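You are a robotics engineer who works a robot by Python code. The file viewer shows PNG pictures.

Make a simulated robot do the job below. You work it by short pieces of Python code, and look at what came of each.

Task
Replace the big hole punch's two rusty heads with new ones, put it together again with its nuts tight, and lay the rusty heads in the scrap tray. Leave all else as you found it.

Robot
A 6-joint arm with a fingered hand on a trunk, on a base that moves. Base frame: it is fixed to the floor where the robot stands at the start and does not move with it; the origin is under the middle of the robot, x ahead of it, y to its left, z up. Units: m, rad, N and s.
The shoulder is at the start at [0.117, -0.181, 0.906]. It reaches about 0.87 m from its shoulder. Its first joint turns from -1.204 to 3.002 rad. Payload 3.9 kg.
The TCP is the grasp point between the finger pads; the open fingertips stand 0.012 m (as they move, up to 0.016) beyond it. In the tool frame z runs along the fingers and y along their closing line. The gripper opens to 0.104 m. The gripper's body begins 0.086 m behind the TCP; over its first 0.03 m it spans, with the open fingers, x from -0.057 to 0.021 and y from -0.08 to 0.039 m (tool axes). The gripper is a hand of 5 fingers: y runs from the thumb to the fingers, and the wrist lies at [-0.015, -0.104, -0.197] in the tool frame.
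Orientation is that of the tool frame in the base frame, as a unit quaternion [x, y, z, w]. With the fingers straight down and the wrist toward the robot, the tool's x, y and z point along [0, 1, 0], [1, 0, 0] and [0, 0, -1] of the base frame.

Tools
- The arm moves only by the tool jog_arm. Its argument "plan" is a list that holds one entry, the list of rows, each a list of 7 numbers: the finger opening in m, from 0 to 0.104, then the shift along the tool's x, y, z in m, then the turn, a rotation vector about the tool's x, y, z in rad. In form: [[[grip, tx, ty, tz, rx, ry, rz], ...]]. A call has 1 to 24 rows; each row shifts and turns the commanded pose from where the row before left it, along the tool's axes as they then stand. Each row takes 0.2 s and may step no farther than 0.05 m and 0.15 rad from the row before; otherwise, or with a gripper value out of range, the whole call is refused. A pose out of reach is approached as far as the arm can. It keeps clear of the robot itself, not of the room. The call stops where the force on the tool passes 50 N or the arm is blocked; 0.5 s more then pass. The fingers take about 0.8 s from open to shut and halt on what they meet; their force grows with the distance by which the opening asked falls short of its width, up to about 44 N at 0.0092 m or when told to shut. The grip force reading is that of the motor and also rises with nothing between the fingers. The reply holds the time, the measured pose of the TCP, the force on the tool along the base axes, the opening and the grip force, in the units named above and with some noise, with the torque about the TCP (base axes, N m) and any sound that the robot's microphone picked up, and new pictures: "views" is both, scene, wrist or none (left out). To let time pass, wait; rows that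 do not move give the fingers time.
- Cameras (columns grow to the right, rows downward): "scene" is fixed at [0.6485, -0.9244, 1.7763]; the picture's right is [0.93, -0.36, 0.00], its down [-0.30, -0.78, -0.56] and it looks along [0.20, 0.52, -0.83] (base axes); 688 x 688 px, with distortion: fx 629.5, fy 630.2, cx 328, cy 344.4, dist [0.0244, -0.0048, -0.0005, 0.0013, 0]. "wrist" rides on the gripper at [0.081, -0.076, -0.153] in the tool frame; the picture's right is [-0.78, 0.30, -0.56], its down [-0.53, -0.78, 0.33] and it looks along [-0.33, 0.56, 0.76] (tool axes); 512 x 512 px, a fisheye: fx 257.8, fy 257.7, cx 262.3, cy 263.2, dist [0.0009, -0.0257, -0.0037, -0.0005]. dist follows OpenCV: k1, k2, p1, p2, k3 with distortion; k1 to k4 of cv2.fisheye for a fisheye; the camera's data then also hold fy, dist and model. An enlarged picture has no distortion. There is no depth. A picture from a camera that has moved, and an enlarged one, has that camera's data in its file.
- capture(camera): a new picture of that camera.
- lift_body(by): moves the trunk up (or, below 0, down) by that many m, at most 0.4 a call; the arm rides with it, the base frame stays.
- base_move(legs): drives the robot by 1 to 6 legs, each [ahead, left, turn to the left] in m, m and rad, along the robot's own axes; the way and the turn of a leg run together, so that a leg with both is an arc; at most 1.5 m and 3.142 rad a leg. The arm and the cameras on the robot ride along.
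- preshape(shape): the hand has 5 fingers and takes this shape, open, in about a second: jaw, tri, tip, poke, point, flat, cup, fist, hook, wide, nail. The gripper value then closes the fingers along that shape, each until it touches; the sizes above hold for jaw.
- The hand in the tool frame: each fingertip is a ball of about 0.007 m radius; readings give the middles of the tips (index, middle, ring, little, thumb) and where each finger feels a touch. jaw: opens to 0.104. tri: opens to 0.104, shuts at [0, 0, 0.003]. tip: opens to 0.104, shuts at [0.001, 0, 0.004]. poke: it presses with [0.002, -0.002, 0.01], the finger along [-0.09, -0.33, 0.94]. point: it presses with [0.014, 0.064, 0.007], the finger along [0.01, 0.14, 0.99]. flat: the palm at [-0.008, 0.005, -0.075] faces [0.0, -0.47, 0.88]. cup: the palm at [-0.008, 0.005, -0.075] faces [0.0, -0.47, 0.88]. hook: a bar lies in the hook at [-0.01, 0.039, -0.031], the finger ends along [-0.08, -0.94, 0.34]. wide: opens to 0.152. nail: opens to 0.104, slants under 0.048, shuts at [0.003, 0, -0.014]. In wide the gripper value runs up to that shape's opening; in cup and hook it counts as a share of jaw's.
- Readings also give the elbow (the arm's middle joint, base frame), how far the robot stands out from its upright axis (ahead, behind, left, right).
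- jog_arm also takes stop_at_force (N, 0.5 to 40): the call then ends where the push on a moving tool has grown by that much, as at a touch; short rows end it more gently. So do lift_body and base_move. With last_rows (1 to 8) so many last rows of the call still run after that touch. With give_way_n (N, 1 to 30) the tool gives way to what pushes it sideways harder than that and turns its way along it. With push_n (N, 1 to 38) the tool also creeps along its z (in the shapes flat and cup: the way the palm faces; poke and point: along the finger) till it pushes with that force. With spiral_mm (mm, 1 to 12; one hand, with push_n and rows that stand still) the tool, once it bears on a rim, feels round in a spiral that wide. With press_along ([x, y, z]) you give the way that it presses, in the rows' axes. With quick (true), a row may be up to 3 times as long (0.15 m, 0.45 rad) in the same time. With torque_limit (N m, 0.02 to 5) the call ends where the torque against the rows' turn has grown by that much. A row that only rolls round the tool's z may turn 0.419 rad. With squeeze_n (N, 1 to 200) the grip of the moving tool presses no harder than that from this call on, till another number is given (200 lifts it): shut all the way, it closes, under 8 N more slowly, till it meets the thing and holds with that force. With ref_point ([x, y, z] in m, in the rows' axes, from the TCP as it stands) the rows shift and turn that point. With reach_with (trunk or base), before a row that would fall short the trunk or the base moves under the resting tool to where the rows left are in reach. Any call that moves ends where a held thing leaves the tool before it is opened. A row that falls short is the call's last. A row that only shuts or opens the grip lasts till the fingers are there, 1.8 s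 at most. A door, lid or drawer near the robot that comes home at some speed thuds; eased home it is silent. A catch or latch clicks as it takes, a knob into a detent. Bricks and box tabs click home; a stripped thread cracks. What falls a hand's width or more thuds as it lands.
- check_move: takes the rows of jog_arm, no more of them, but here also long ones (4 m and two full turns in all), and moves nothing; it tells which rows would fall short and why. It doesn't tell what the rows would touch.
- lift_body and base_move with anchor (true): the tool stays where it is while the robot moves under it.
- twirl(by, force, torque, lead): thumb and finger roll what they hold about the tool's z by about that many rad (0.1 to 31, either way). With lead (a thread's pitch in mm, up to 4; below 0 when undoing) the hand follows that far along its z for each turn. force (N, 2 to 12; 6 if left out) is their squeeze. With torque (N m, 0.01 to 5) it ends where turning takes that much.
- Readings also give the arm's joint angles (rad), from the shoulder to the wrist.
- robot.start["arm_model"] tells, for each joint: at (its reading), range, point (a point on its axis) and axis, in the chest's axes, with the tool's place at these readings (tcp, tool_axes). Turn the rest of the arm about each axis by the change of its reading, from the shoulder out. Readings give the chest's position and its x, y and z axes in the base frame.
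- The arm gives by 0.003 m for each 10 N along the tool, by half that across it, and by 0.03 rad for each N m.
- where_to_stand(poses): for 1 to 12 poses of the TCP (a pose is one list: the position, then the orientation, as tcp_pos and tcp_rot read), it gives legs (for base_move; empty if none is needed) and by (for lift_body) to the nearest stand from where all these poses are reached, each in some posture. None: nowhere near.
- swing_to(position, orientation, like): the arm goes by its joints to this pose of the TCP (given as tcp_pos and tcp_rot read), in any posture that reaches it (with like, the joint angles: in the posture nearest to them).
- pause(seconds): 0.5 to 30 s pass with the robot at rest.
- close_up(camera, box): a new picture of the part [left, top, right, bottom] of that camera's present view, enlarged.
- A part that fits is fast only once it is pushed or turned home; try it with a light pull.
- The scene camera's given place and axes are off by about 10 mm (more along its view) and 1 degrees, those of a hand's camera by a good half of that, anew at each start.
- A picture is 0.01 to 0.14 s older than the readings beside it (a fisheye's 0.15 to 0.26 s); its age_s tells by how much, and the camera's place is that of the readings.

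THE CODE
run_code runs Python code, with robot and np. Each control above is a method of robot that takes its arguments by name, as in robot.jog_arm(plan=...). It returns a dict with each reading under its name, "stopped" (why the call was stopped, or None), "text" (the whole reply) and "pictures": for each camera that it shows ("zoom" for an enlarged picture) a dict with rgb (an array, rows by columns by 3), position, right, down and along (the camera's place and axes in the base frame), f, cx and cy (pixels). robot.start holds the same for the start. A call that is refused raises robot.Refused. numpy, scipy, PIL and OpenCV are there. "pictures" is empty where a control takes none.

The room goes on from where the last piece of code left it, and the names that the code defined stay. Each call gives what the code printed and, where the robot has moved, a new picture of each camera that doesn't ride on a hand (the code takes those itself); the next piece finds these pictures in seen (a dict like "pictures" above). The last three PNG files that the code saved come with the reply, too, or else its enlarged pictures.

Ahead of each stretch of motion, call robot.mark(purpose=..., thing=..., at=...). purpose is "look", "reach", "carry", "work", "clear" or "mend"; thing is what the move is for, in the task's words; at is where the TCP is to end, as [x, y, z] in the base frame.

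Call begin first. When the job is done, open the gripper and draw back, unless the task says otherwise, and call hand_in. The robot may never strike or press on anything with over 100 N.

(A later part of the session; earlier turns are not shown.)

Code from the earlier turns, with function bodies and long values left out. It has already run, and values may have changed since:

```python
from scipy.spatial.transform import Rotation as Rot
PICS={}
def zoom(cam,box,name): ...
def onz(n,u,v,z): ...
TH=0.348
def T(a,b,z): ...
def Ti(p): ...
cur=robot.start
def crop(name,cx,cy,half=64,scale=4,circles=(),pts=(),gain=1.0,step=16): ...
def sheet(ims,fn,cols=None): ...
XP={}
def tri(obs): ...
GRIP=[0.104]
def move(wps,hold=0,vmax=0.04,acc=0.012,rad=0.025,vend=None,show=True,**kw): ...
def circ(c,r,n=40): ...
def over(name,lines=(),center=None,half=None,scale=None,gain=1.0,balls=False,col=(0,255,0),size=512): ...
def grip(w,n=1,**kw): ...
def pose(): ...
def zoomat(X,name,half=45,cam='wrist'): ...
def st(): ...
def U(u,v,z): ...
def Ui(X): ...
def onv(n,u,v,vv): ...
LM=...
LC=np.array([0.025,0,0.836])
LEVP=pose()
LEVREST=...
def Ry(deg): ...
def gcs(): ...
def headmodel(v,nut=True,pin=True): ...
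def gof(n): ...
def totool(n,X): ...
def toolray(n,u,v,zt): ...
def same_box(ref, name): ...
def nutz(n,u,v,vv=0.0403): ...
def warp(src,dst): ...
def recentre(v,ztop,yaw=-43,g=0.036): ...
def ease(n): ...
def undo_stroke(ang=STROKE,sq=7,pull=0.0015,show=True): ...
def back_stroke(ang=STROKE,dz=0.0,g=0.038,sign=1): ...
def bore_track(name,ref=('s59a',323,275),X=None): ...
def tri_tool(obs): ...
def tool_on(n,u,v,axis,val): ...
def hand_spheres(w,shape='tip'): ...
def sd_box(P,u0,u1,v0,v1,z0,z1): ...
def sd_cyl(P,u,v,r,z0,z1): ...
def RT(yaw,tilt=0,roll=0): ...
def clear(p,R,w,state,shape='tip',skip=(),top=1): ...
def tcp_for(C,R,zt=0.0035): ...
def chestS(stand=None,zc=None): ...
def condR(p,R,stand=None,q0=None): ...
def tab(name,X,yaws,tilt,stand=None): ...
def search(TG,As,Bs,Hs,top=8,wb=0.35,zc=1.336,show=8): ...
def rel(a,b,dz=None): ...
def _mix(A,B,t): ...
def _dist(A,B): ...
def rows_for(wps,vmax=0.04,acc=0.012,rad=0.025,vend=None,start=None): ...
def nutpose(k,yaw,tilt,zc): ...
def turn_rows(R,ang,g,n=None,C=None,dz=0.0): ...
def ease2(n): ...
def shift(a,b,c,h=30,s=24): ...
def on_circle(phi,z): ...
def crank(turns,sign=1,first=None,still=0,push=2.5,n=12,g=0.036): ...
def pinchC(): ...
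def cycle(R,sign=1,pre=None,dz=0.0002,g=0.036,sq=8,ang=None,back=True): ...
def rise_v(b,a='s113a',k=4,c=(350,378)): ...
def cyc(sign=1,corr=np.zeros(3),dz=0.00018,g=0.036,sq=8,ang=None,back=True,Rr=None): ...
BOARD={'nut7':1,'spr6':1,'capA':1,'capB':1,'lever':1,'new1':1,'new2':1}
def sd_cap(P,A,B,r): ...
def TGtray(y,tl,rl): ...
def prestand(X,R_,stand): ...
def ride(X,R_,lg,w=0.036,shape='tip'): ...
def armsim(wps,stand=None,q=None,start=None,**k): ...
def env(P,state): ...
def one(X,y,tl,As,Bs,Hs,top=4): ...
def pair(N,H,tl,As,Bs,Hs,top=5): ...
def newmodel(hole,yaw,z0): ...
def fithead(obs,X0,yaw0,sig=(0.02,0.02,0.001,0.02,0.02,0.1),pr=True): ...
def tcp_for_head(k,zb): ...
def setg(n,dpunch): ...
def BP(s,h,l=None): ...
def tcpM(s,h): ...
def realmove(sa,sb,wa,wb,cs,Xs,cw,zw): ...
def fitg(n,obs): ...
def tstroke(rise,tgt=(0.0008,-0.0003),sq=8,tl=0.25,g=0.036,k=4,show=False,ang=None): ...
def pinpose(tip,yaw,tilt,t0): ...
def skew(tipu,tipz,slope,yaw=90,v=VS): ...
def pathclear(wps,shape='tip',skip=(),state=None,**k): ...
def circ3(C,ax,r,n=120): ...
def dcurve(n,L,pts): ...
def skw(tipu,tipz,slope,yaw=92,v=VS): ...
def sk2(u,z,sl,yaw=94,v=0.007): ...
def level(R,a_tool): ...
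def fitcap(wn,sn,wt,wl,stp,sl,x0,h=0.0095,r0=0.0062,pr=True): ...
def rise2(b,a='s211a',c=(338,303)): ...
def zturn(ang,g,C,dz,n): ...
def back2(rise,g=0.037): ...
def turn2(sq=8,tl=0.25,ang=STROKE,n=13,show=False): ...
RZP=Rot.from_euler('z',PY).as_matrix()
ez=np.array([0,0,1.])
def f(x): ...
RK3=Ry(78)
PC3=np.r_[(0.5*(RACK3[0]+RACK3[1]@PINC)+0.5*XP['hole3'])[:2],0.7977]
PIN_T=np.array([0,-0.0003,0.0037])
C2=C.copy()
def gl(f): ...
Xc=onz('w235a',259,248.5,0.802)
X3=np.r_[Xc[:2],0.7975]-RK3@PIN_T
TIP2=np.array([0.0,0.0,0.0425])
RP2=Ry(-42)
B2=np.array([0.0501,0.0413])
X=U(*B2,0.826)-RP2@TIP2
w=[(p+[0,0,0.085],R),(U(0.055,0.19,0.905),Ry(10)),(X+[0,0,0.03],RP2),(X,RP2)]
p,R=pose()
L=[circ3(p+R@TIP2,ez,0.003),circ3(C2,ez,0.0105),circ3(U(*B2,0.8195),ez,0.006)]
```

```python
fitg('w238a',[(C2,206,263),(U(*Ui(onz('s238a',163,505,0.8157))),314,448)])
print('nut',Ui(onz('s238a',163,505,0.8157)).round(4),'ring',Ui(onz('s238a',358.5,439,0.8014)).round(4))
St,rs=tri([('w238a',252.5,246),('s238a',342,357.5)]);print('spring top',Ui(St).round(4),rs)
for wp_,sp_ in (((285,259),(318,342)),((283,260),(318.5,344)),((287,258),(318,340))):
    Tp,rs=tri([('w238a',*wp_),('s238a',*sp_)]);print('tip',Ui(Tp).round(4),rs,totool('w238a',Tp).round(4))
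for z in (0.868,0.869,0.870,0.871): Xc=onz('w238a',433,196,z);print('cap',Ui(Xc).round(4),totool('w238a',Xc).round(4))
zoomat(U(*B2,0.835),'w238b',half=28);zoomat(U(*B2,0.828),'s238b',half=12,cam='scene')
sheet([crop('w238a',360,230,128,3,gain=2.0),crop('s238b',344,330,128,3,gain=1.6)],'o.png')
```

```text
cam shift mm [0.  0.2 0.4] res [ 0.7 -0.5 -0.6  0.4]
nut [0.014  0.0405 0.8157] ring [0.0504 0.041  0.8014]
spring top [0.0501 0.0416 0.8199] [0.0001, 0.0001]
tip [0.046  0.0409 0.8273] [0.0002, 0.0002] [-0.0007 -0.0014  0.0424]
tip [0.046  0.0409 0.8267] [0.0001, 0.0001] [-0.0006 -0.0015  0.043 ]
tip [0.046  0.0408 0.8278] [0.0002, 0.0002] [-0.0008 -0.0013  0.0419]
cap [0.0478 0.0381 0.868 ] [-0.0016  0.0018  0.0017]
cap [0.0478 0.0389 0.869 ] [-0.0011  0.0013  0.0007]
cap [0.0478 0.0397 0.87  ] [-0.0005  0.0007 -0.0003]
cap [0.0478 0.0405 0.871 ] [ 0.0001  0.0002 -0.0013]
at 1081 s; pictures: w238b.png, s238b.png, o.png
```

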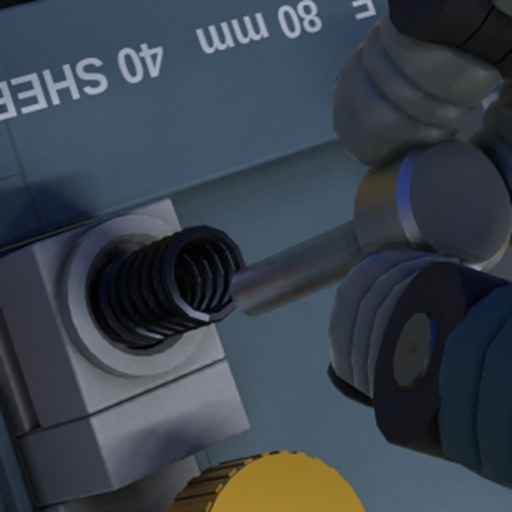

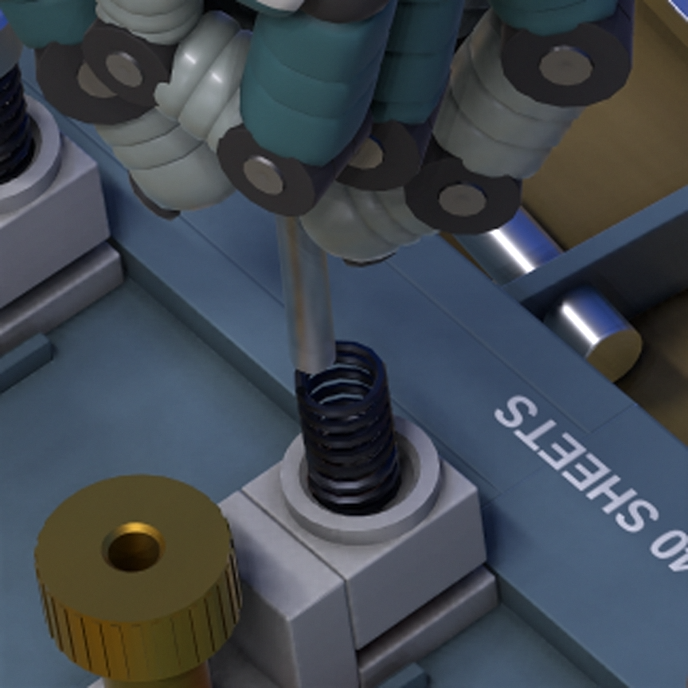

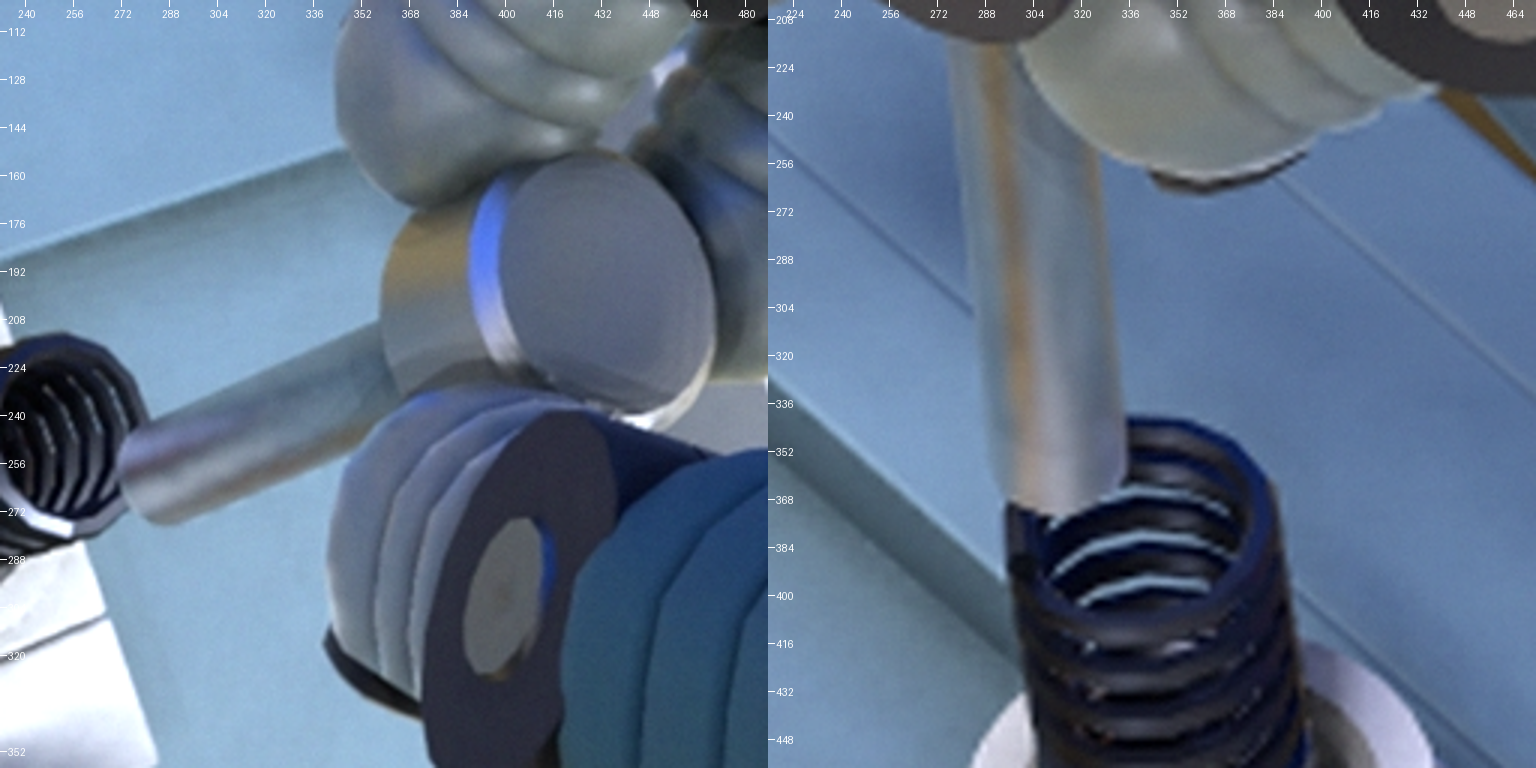

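```python
TIP2=np.array([-0.0007,-0.0014,0.0424]);CAP2=np.array([-0.0005,0.0006,-0.0003]);p,R=pose()
Rl=level(R,TIP2-CAP2);Treal=U(0.046,0.0409,0.8273);err=p+R@TIP2-Treal;print(err.round(4))
X=U(0.0502,0.0413,0.8225)-Rl@TIP2+err
r=move([(X+[0,0,0.002],Rl),(X,Rl)],hold=2,vmax=0.005,acc=0.003,rad=0.002,stop_at_force=2.8);st()
zoomat(U(*B2,0.825),'w239a',half=45);zoomat(U(*B2,0.828),'s239a',half=12,cam='scene')
sheet([crop('w239a',300,230,128,3,gain=2.0),crop('s239a',344,360,128,3,gain=1.6)],'o.png')
```

```text
[ 0.0001 -0.0002 -0.0004]
t 1082.2 stopped None | tcp [ 0.7942 -0.083   0.8657] tab [ 0.7183 -0.3489  0.8657] yaw -42.1 z [ 0.042 -0.008 -0.999] | F [0.8, 0.4, -0.2] T [-0.01, 0.02, -0.01] | grip 0.0069 7.2 | q [-0.113, 0.75, 0.0, 1.531, 0.148, -1.031, 1.094]
   > mean force: [0.32, 0.08, -0.25]
   > touch: [[0.005, 0.0051, 0.0051], [-0.005, 0.0063, 0.0032], -, -, [-0.0001, -0.0069, 0.003]]
   > joints allow a turn about the tool's z of: [1.92, -1.92]
pose [ 0.7184 -0.3493  0.8654] yaw -42.11 z [ 0.0338 -0.0243 -0.9991] d [-0.2  0.1 -1.3] tips [[0.0083, 0.0092, 0.0042], [-0.0004, -0.0131, 0.0026]]
at 1082 s; pictures: scene, w239a.png, s239a.png, o.png
```

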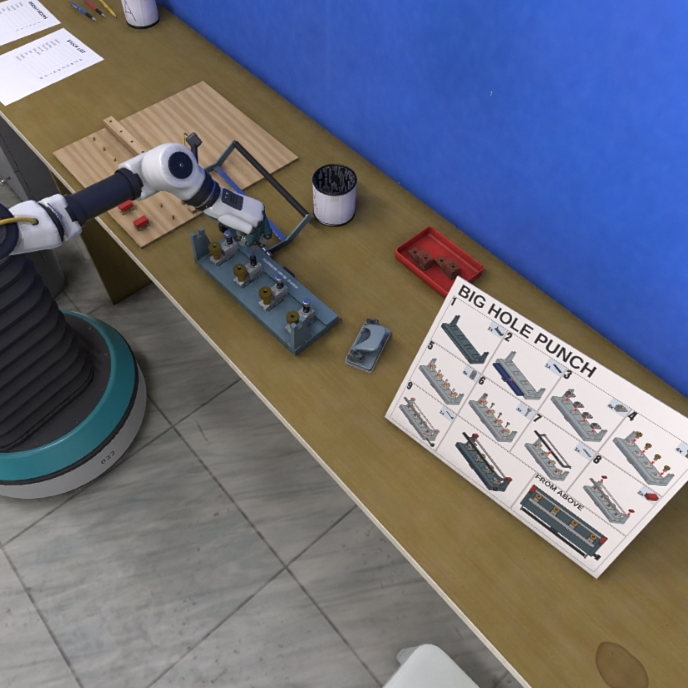

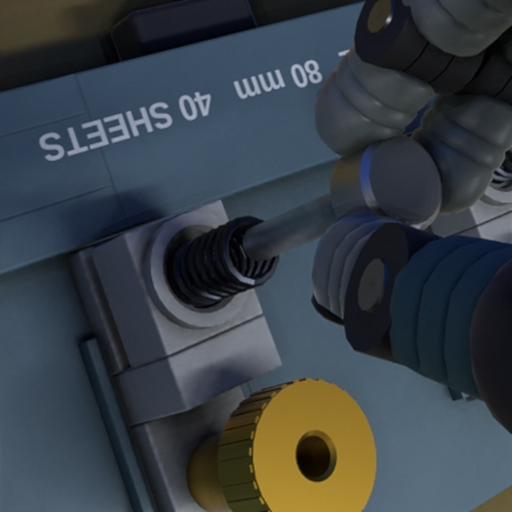

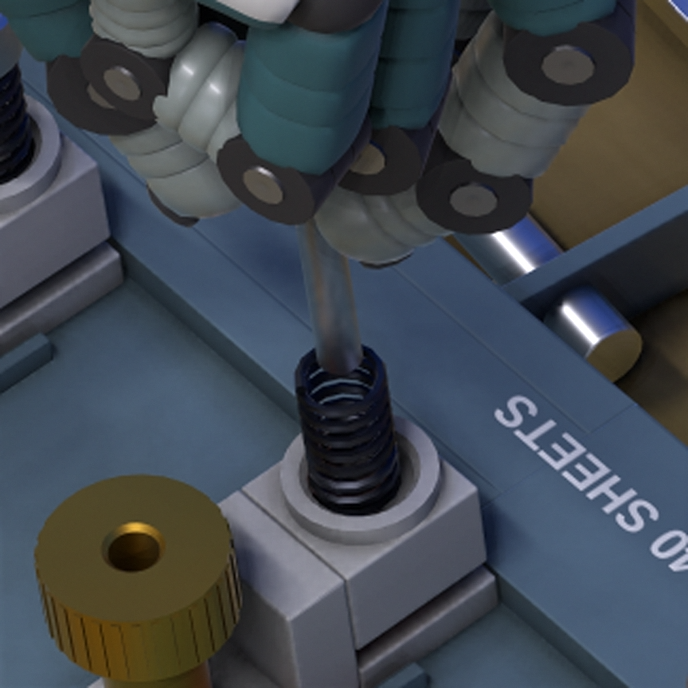

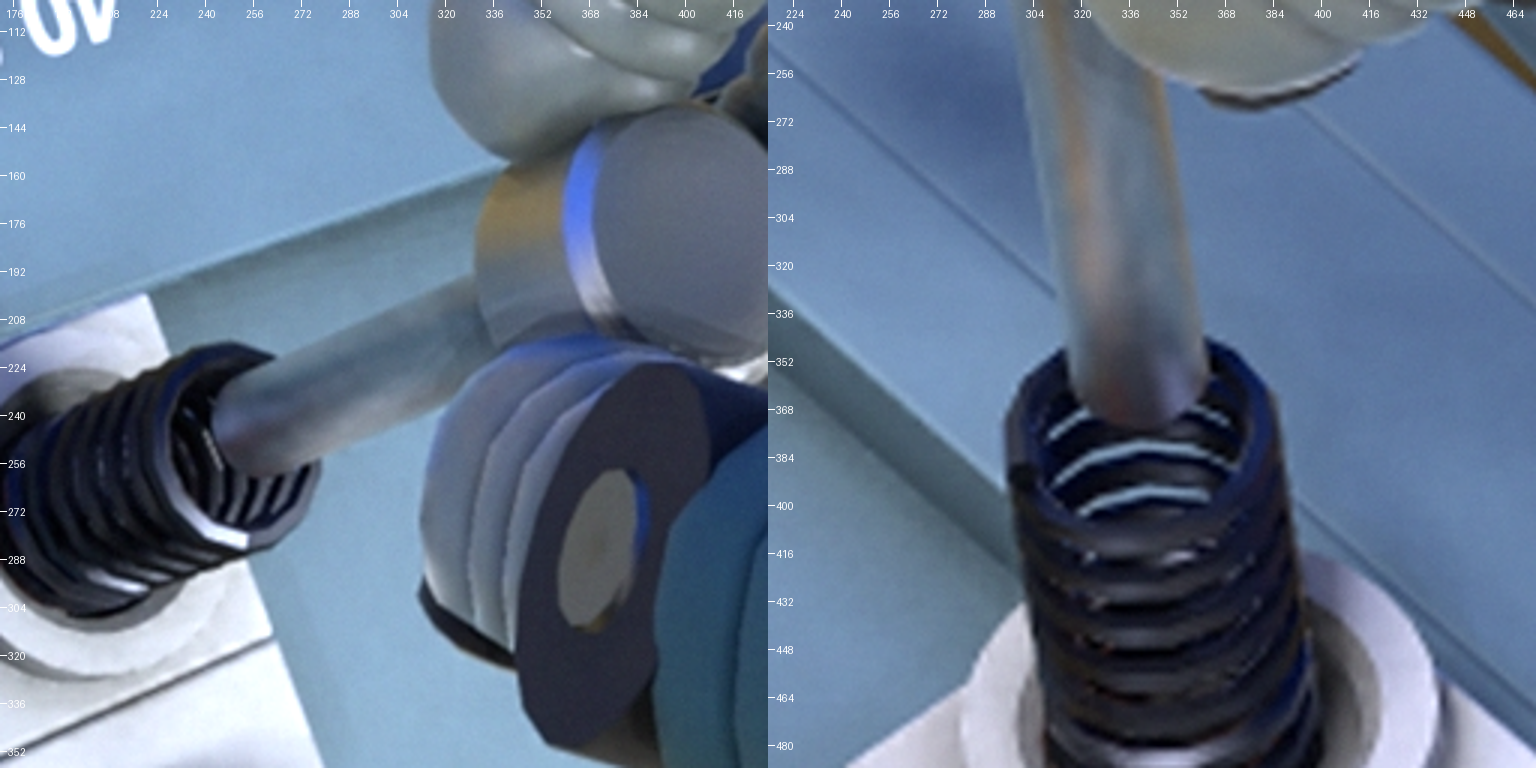

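```python
fitg('w239a',[(C2,203,269),(U(0.014,0.0405,0.8157),316,455)])
St,rs=tri([('w239a',250.5,250),('s239a',342,378)]);print('spring top',Ui(St).round(4),rs)
Tp,rs=tri([('w239a',256,242.5),('s239a',339,358)]);print('tip',Ui(Tp).round(4),rs,totool('w239a',Tp).round(4))
Xc=onz('w239a',404,179.5,Tp[2]+0.0427);print('cap',Ui(Xc).round(4))
```

```text
cam shift mm [0.9 0.9 0.2] res [-0.6  0.3  0.6 -0.3]
spring top [0.0501 0.0415 0.8195] [0.0001, 0.0001]
tip [0.0507 0.0421 0.8227] [0.0003, 0.0003] [-0.0009 -0.0013  0.0429]
cap [0.051  0.0415 0.8654]
at 1082 s; pictures: none, as the robot has not moved
```

```python
p,R=pose();q=p+RZP@np.array([-0.0004,-0.0008,0]);z0=p[2]
r=move([(q+[0,0,-0.002],R),(q+[0,0,-0.037],R)],hold=2,vmax=0.004,acc=0.002,rad=0.0015,stop_at_force=2.8);st();print(z0-pose()[0][2])
zoomat(U(*B2,0.815),'w240a',half=45);zoomat(U(*B2,0.815),'s240a',half=26,cam='scene')
sheet([crop('w240a',270,240,128,3,gain=2.0),crop('s240a',344,360,128,3,gain=1.6)],'o.png')
```

```text
t 1085.0 stopped None | tcp [ 0.7952 -0.0848  0.8282] tab [ 0.7186 -0.3509  0.8282] yaw -42.2 z [ 0.047 -0.012 -0.999] | F [0.4, -0.8, 0.3] T [0.04, 0.04, 0.02] | grip 0.0077 6.8 | q [-0.073, 0.667, 0.0, 1.401, 0.073, -0.932, 1.066]
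   > mean force: [0.4, -0.47, 0.65]
   > touch: [[0.005, 0.0052, 0.0033], [-0.0052, 0.0063, 0.003], -, -, [-0.0007, -0.0069, 0.0029]]
   > joints allow a turn about the tool's z of: [1.571, -1.745]
pose [ 0.7183 -0.3502  0.8281] yaw -42.24 z [ 0.0402 -0.026  -0.9989] d [ 1.3 -1.1  1. ] tips [[0.0083, 0.0092, 0.0042], [-0.002, -0.013, 0.0032]]
0.03732799090732675
at 1085 s; pictures: scene, w240a.png, s240a.png, o.png
```

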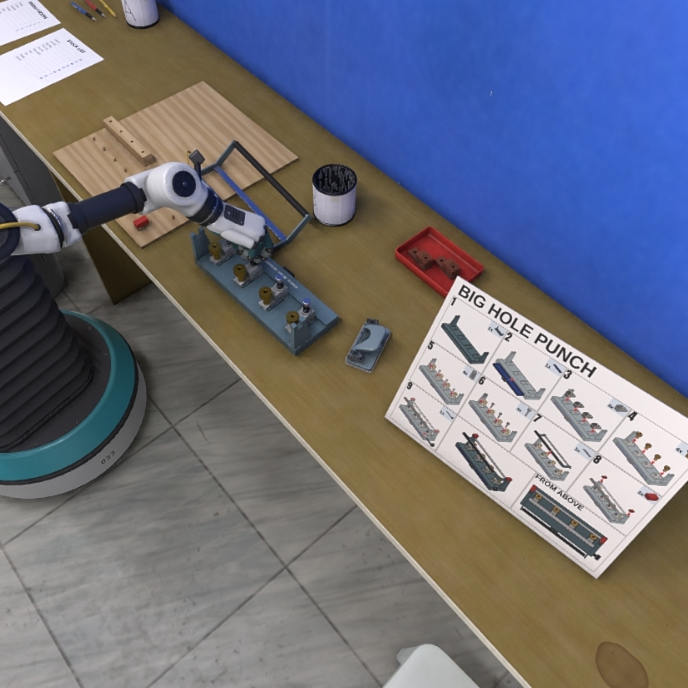

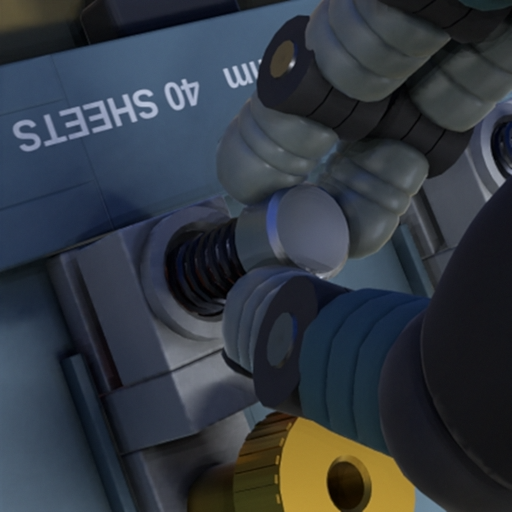

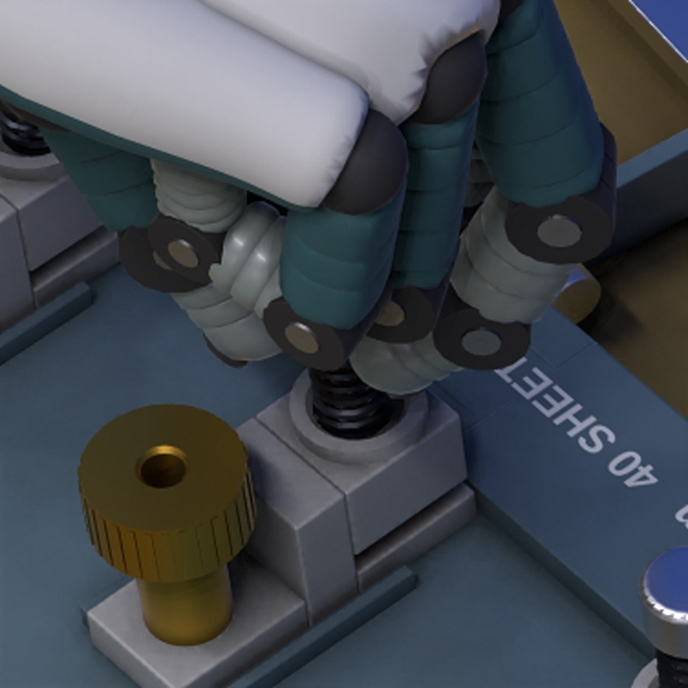

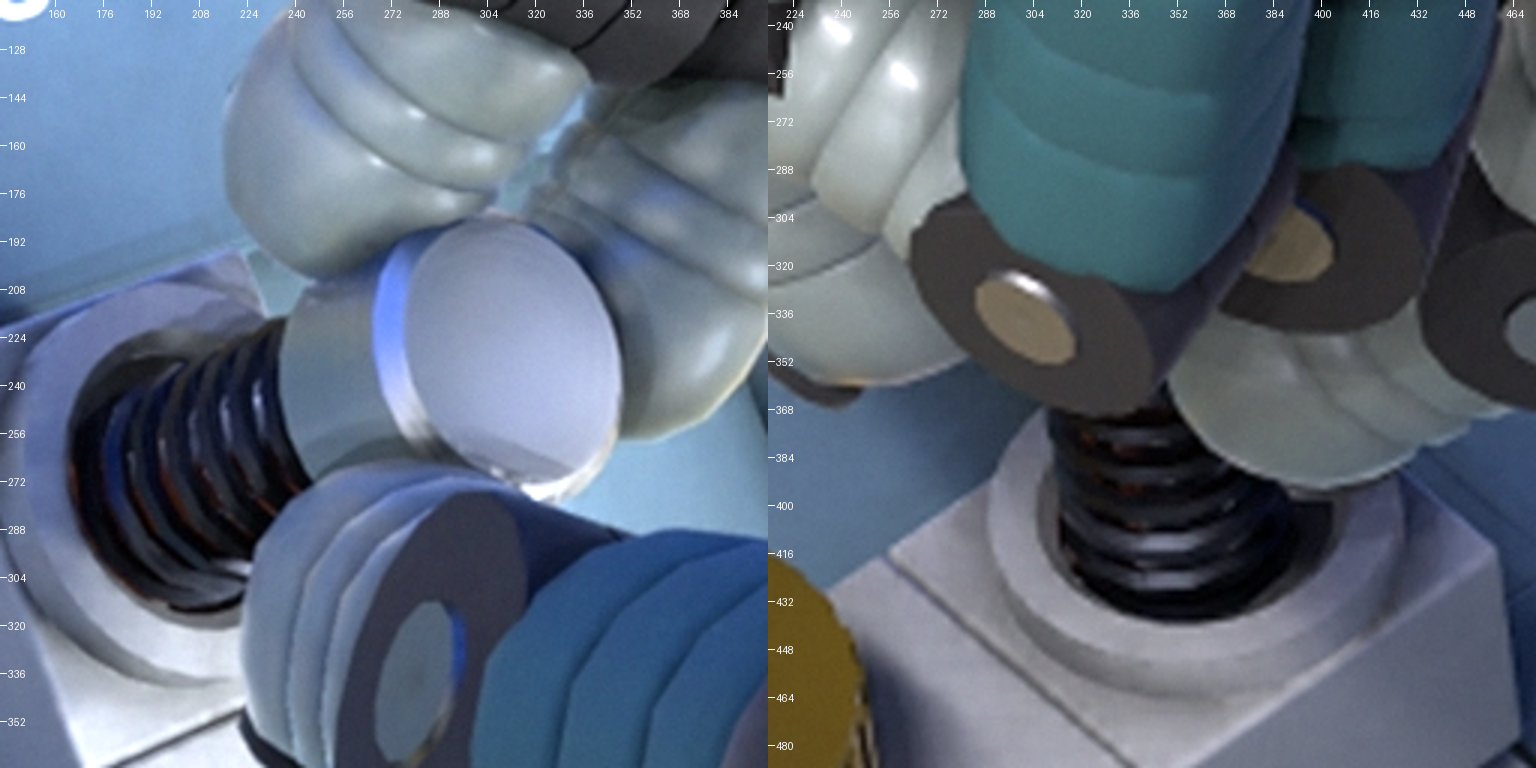

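```python
zoomat(T(0.83,-0.17,0.77),'s241a',half=75,cam='scene')
print([k for k in PICS if k[0]=='s'][:60])
print([k for k in PICS if k[0]=='w'][:70])
zoom('scene',[385,370,535,520],'s241b')
```

```text
['s0a', 's0b', 's0', 's4a', 's4t', 's5a', 's6a', 's8a', 's9a', 's11a', 's12a', 's13a', 's14a', 's15a', 's16a', 's17a', 's18a', 's20a', 's21a', 's22a', 's23a', 's23b', 's23c', 's25a', 's26a', 's27a', 's28a', 's29a', 's30a', 's31a', 's32b', 's32a', 's33b', 's33a', 's34b', 's35b', 's36h2', 's36h4', 's36n', 's38a', 's40a', 's41a', 's42a', 's43a', 's44a', 's48a', 's49a', 's50a', 's51a', 's54a', 's55a', 's57a', 's58a', 's59a', 's60a', 's61a', 's62a', 's63a', 's100a', 's100b']
['w0a', 'w0b', 'w0', 'w1', 'w1a', 'w1b', 'w2', 'w2a', 'w2b', 'w3', 'w3a', 'w3b', 'w3c', 'w4', 'w4a', 'w4b', 'w4t', 'w4i', 'w5a', 'w5c', 'w6a', 'w7a', 'w8a', 'w9a', 'w10c', 'w11a', 'w12a', 'w13a', 'w14a', 'w15a', 'w15b', 'w16a', 'w17a', 'w18a', 'w19a', 'w20a', 'w21a', 'w22a', 'w23a', 'w24a', 'w24b', 'w25a', 'w26a', 'w27a', 'w27b', 'w28a', 'w29a', 'w29b', 'w30a', 'w30b', 'w31a', 'w31b', 'w32b', 'w33b', 'w34a', 'w35a', 'w35b', 'w37a', 'w38a', 'w39a', 'w40a', 'w41a', 'w42a', 'w42b', 'w43a', 'w44a', 'w45a', 'w45b', 'w46a', 'w47a']
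at 1085 s; pictures: s241a.png, s241b.png
```

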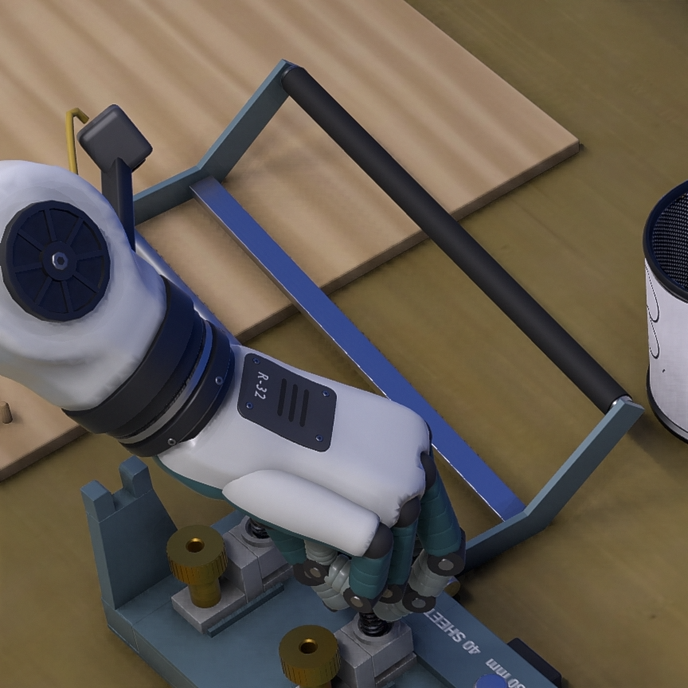

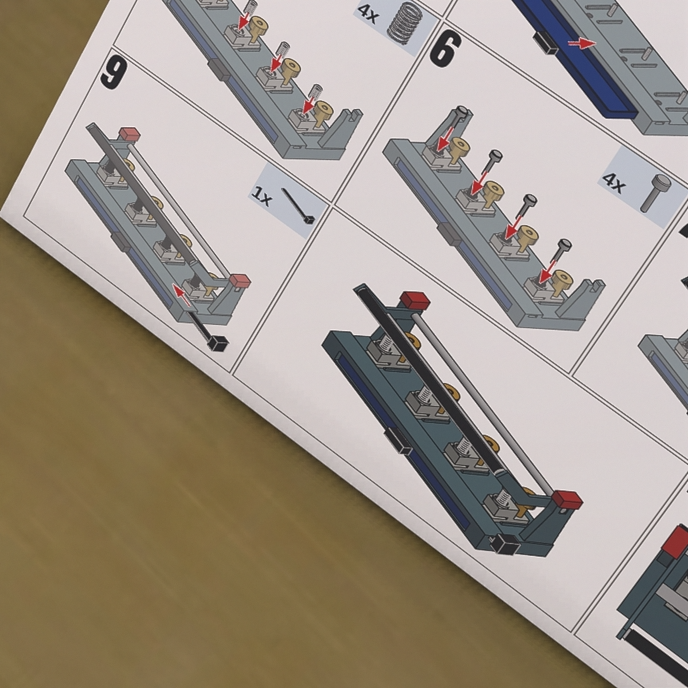

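```python
sheet([over(n,[],gain=1.4) for n in ('w26a','w29a','w31a','w34a','w35a','w32b')],'o.png',cols=3)
for n in ('w25a','w26a','w27a','w28a','w29a','w30a','w31a','w32b','w33b','w34a','w35a'):
    p_=PICS[n];print(n,Ti(p_['P']).round(4),((p_['tips']-p_['P'])@p_['R'])[[0,1,4]].round(4).tolist())
c,RL=LEVREST;print(Ti(c),np.degrees(Rot.from_matrix(Rot.from_euler('z',TH).as_matrix().T@RL).as_rotvec()));print(Ti(LEVP[0]))
for k in LM: print(k,Ti(c+RL@(np.array(LM[k])-LC)).round(4))
```

```text
w25a [ 0.6984 -0.3911  0.8384] [[0.0092, 0.0459, 0.0041], [-0.0078, 0.0446, 0.0035], [0.0004, -0.0466, 0.003]]
w26a [ 0.6986 -0.3904  0.839 ] [[0.0085, 0.0362, 0.0039], [-0.0091, 0.0358, 0.0036], [-0.0006, -0.0347, 0.0028]]
w27a [ 0.6982 -0.3906  0.8542] [[0.0078, 0.0099, 0.002], [-0.0093, 0.0074, -0.0001], [0.0023, 0.0011, -0.0032]]
w28a [ 0.7004 -0.3916  0.8315] [[0.0089, 0.0461, 0.0037], [-0.009, 0.0463, 0.0043], [-0.0005, -0.0474, 0.003]]
w29a [ 0.6987 -0.3923  0.8295] [[0.0086, 0.0328, 0.0034], [-0.0094, 0.0314, 0.0043], [-0.0005, -0.0322, 0.0028]]
w30a [ 0.7006 -0.3926  0.8431] [[0.0091, 0.0308, 0.0031], [-0.0087, 0.0249, 0.0033], [0.0015, -0.0305, 0.0024]]
w31a [ 0.6965 -0.3937  0.8591] [[0.0091, 0.0308, 0.0031], [-0.0087, 0.0249, 0.0033], [-0.0011, -0.0296, 0.0018]]
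w32b [ 0.6962 -0.3918  0.876 ] [[0.0091, 0.0308, 0.0031], [-0.0087, 0.0249, 0.0033], [-0.0003, -0.0297, 0.0027]]
w33b [ 0.8153 -0.1647  0.7983] [[0.0091, 0.0308, 0.0031], [-0.0095, 0.0267, 0.0035], [-0.0003, -0.0297, 0.0027]]
w34a [ 0.8158 -0.1644  0.7614] [[0.0091, 0.0308, 0.0031], [-0.0082, 0.0248, 0.0036], [-0.0002, -0.0294, 0.0022]]
w35a [ 0.8162 -0.1646  0.7612] [[0.0094, 0.0437, 0.0038], [-0.0093, 0.0438, 0.0044], [0.0006, -0.0454, 0.0028]]
[ 0.8148 -0.1659  0.7611] [ 2.0151 -2.6819 -3.1513]
[ 0.8158 -0.1644  0.7614]
rodL [ 0.7985 -0.0068  0.7657]
rodR [ 0.7814 -0.3222  0.7542]
barLn [ 0.8394 -0.0262  0.768 ]
barRn [ 0.8241 -0.3076  0.7577]
hRfar [ 0.9    -0.3185  0.7923]
hRnear [ 0.8897 -0.3183  0.8021]
hLnear [ 0.9055 -0.0259  0.8127]
hLnearI [ 0.9052 -0.0309  0.8126]
rearR [ 0.7717 -0.3104  0.7611]
rearL [ 0.7875 -0.018   0.7728]
elbR [ 0.8336 -0.3137  0.761 ]
at 1085 s; pictures: o.png
```

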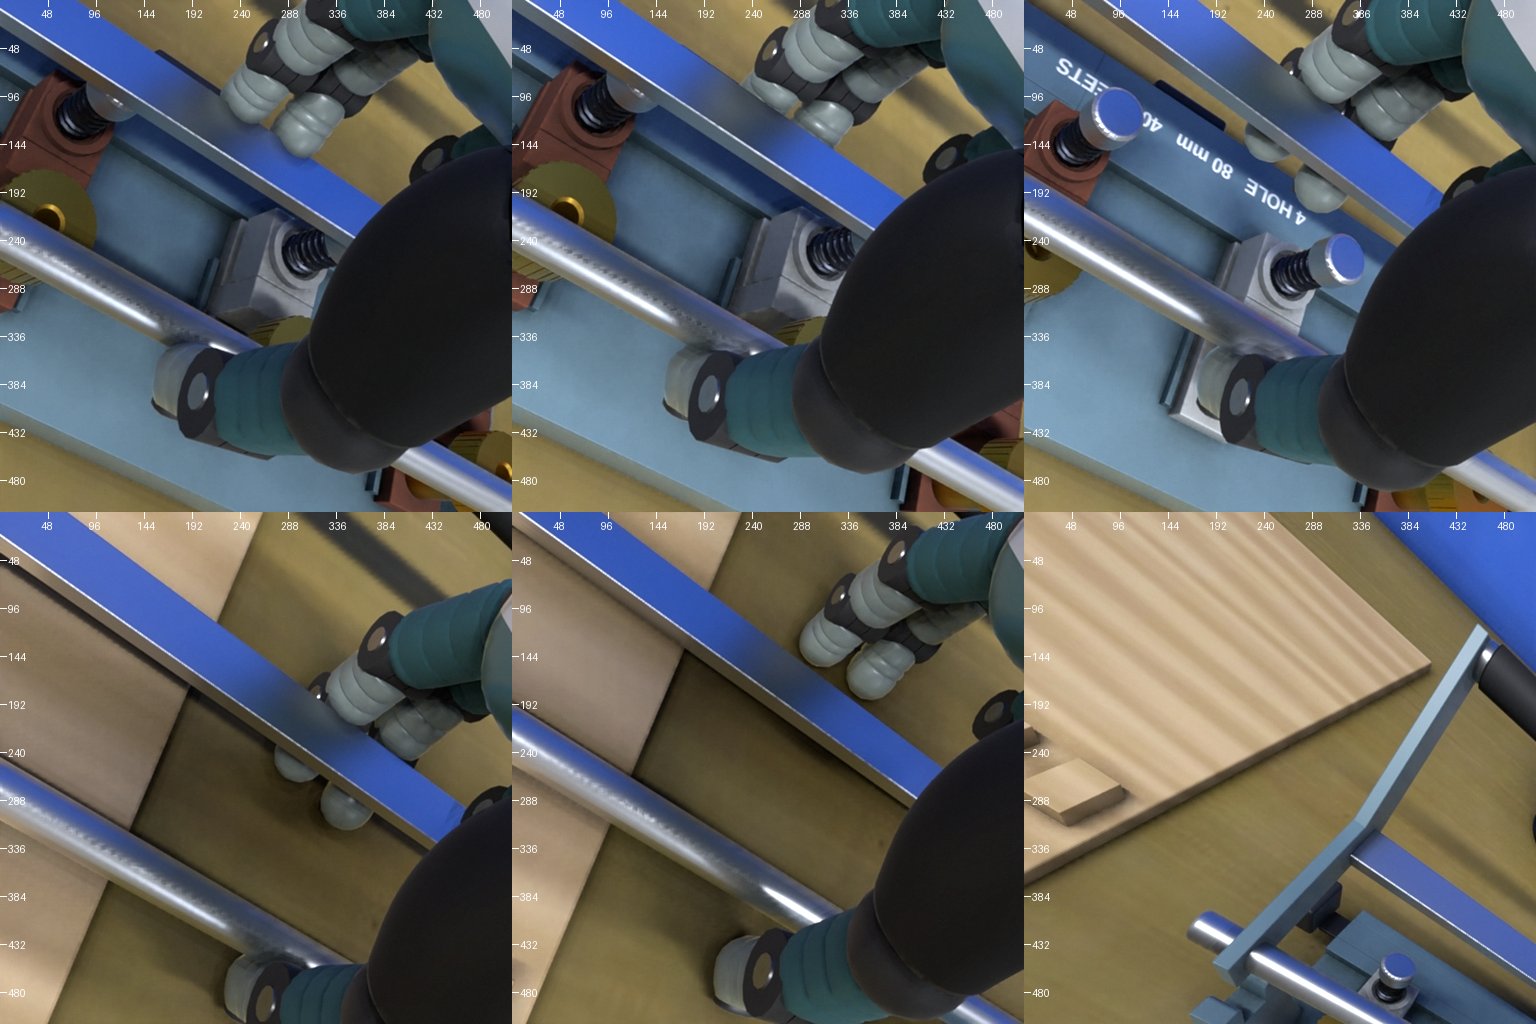

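```python
STATE={2:'hnsp',4:'hnsp'}
RLV=Ry(-3.15);c,RL=LEVREST
GL=c+RL@np.array([0.0005,0,0]);GL[2]=0.7612
p,R=pose()
w=[(p+[0,0,0.05],R,0.025),(T(0.79,-0.23,0.875),Ry(-15),0.07),(GL+[0,0,0.06],RLV,0.074),(GL+[0,0,0.028],RLV,0.074)]
GRIP[0]=0.025;print(pathclear(w,'tri',skip=('pin2','spr2'),vend=0.006));GRIP[0]=0.0;armsim(w);print(clear(GL,RLV,0.074,STATE,'tri',top=5))
zoomat(U(0.0,0.153,0.835),'s242L',half=12,cam='scene');zoomat(U(0.0,-0.153,0.835),'s242R',half=12,cam='scene')
sheet([crop('s242L',344,344,192,2,gain=1.5,step=32),crop('s242R',344,344,192,2,gain=1.5,step=32),crop('w27b',170,330,128,3,gain=1.6,step=32),crop('w31b',200,340,128,3,gain=1.6,step=32)],'o.png',cols=2)
```

```text
(11, (-12.1, 'lever', 'index'))
rows 10 sheet 0.463 sv 0.079 body 0.44 dq 0.18 lowest joint 0.943 [ 0.3   0.32  0.    1.15  0.23 -0.82  0.13]
[(-27.8, 'lever', 'index'), (-0.6, 'table', 'index'), (28.1, 'board', 'index'), (58.2, 'platform', 'thumb'), (58.3, 'base', 'thumb')]
at 1085 s; pictures: s242L.png, s242R.png, o.png
```

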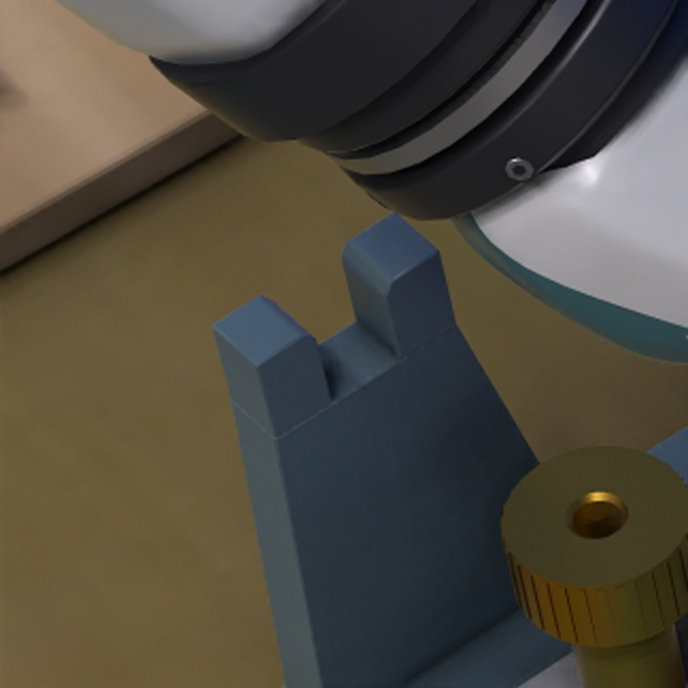

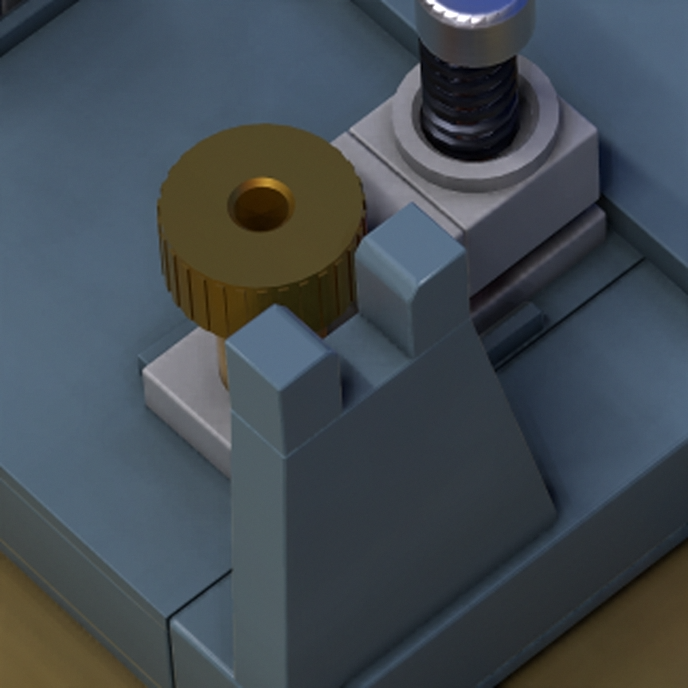

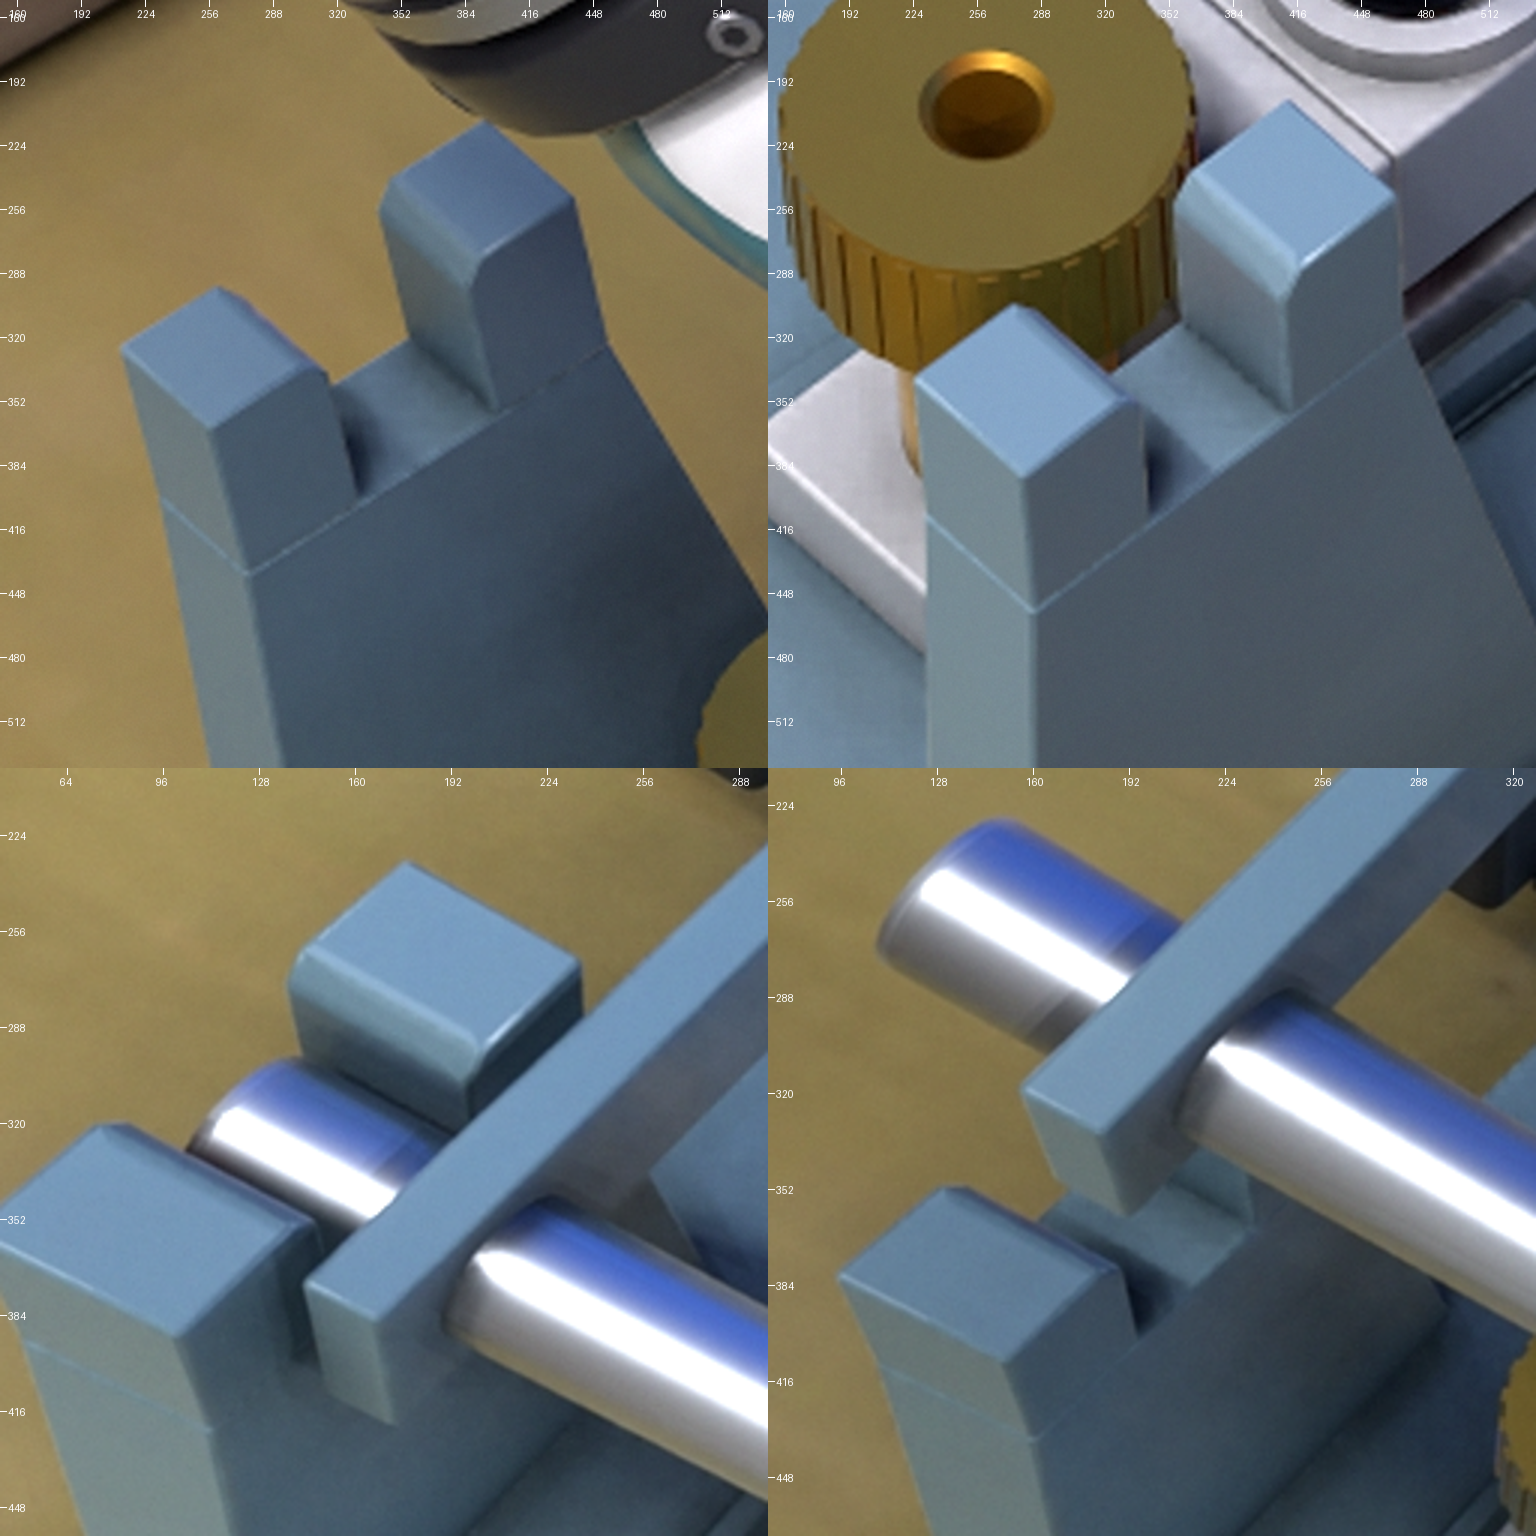

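```python
FK={}
for n,pts in (('s242L',[(213,325.5),(258,366.5),(395.5,212),(439,251.5)]),('s242R',[(226,341.5),(279.5,390.5),(411.5,201.5),(465.5,250.5)])):
    for z in (0.8445,0.8465,0.848):
        Q=np.array([Ui(onz(n,*a,z)) for a in pts]);print(n,z,Q[:,:2].round(4).tolist(),Q.mean(0).round(4))
for n,pts,v in (('s242L',[(331,400.5),(400.5,358),(258,366.5),(439,251.5)],0.148),('s242R',[(342,414),(413.5,358),(279.5,390.5),(465.5,250.5)],-0.158)):
    for a in pts: print(n,onv(n,*a,v).round(4))
for k in ('fLn','fLf','fRn','fRf','capL','capR'): print(k,Ui(XP[k]).round(4))
print(Ui(onz('s242R',261.5,204,0.8158)).round(4),Ui(onz('s242L',597,515,0.8158)).round(4))
```

```text
s242L 0.8445 [[-0.0153, 0.1572], [-0.0153, 0.1474], [0.0142, 0.1572], [0.0141, 0.1476]] [-0.0006  0.1524  0.8445]
s242L 0.8465 [[-0.0162, 0.1554], [-0.0162, 0.1456], [0.0133, 0.1554], [0.0132, 0.1458]] [-0.0015  0.1506  0.8465]
s242L 0.848 [[-0.0168, 0.1541], [-0.0168, 0.1442], [0.0126, 0.1541], [0.0125, 0.1445]] [-0.0021  0.1492  0.848 ]
s242R 0.8445 [[-0.0147, -0.1482], [-0.0147, -0.1577], [0.0148, -0.1479], [0.0147, -0.1576]] [ 0.     -0.1529  0.8445]
s242R 0.8465 [[-0.0155, -0.1493], [-0.0156, -0.1589], [0.0139, -0.1491], [0.0137, -0.1588]] [-0.0009 -0.154   0.8465]
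s242R 0.848 [[-0.0162, -0.1501], [-0.0162, -0.1597], [0.0132, -0.1499], [0.0131, -0.1596]] [-0.0015 -0.1548  0.848 ]
s242L [-0.0061  0.148   0.8308]
s242L [0.0052 0.148  0.8306]
s242L [-0.015   0.148   0.8438]
s242L [0.0143 0.148  0.8441]
s242R [-0.006  -0.158   0.8313]
s242R [ 0.0054 -0.158   0.8317]
s242R [-0.0149 -0.158   0.845 ]
s242R [ 0.0144 -0.158   0.8451]
fLn [-0.007   0.1516  0.8441]
fLf [0.0142 0.1521 0.8431]
fRn [-0.0101 -0.1544  0.8455]
fRf [ 0.0112 -0.1543  0.8455]
capL [0.0002 0.1534 0.8553]
capR [ 0.0005 -0.1526  0.8562]
[ 0.0142 -0.1193  0.8158] [0.0137 0.1204 0.8158]
at 1085 s; pictures: none, as the robot has not moved
```

```python
robot.mark(purpose='clear',thing='pin of the second head',at=[float(x) for x in pose()[0]+[0,0,0.05]])
r=grip(0.025,squeeze_n=10)
p,R=pose()
w=[(p+[0,0,0.05],R,0.025),(T(0.79,-0.23,0.875),Ry(-15),0.07),(GL+[0,0,0.06],RLV,0.074),(GL+[0,0,0.028],RLV,0.074)]
print(pathclear(w,'tri',skip=('pin2','spr2','lever'),vend=0.006))
robot.mark(purpose='reach',thing="the punch's lever",at=[float(x) for x in GL])
r=move(w,hold=2,vmax=0.04,acc=0.009,vend=0.006);st();print(cur['fingertips'])
zoomat(GL,'w243a',half=60);zoomat(T(0.83,-0.03,0.77),'w243b',half=75);zoomat(T(0.83,-0.28,0.77),'s243b',half=50,cam='scene');zoomat(U(0.035,0.0,0.81),'s243c',half=40,cam='scene')
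sheet([over('w243a',[],balls=True,gain=1.3),over('w243b',[],gain=1.3)],'o.png')
```

```text
t 1086.4 stopped None | tcp [ 0.7951 -0.0844  0.8277] tab [ 0.7187 -0.3505  0.8277] yaw -42.2 z [ 0.047 -0.012 -0.999] | F [0.2, 0.5, -0.3] T [-0.02, -0.02, -0.01] | grip 0.0275 0.1 | q [-0.072, 0.665, 0.0, 1.401, 0.072, -0.932, 1.065]
   > mean force: [0.21, -0.17, 0.28]
   > joints allow a turn about the tool's z of: [1.571, -1.745]
(11, (11.1, 'nut2', 'thumb'))
t 1089.4 stopped None | tcp [0.8224 0.1224 0.7892] tab [ 0.8148 -0.1654  0.7892] yaw -2.9 z [-0.003 -0.    -1.   ] | F [-0.9, 0.0, 0.6] T [-0.01, 0.01, -0.05] | grip 0.0722 0.2 | q [0.286, 0.323, 0.0, 1.169, 0.227, -0.833, 0.136]
   > mean force: [0.04, -0.15, 0.08]
   > joints allow a turn about the tool's z of: [1.571, -1.047]
pose [ 0.8151 -0.1651  0.7889] yaw -3.01 z [-0.0024  0.0003 -1.    ] d [ 0.8  0.7 -0.6] tips [[0.0085, 0.0443, 0.0042], [0.0, -0.0456, 0.0022]]
[[0.0085, 0.0443, 0.0042], [-0.0085, 0.0436, 0.0043], [-0.0252, -0.0074, -0.0556], [-0.0361, -0.0089, -0.0617], [0.0, -0.0456, 0.0022]]
at 1089 s; pictures: scene, s243b.png, s243c.png, o.png
```

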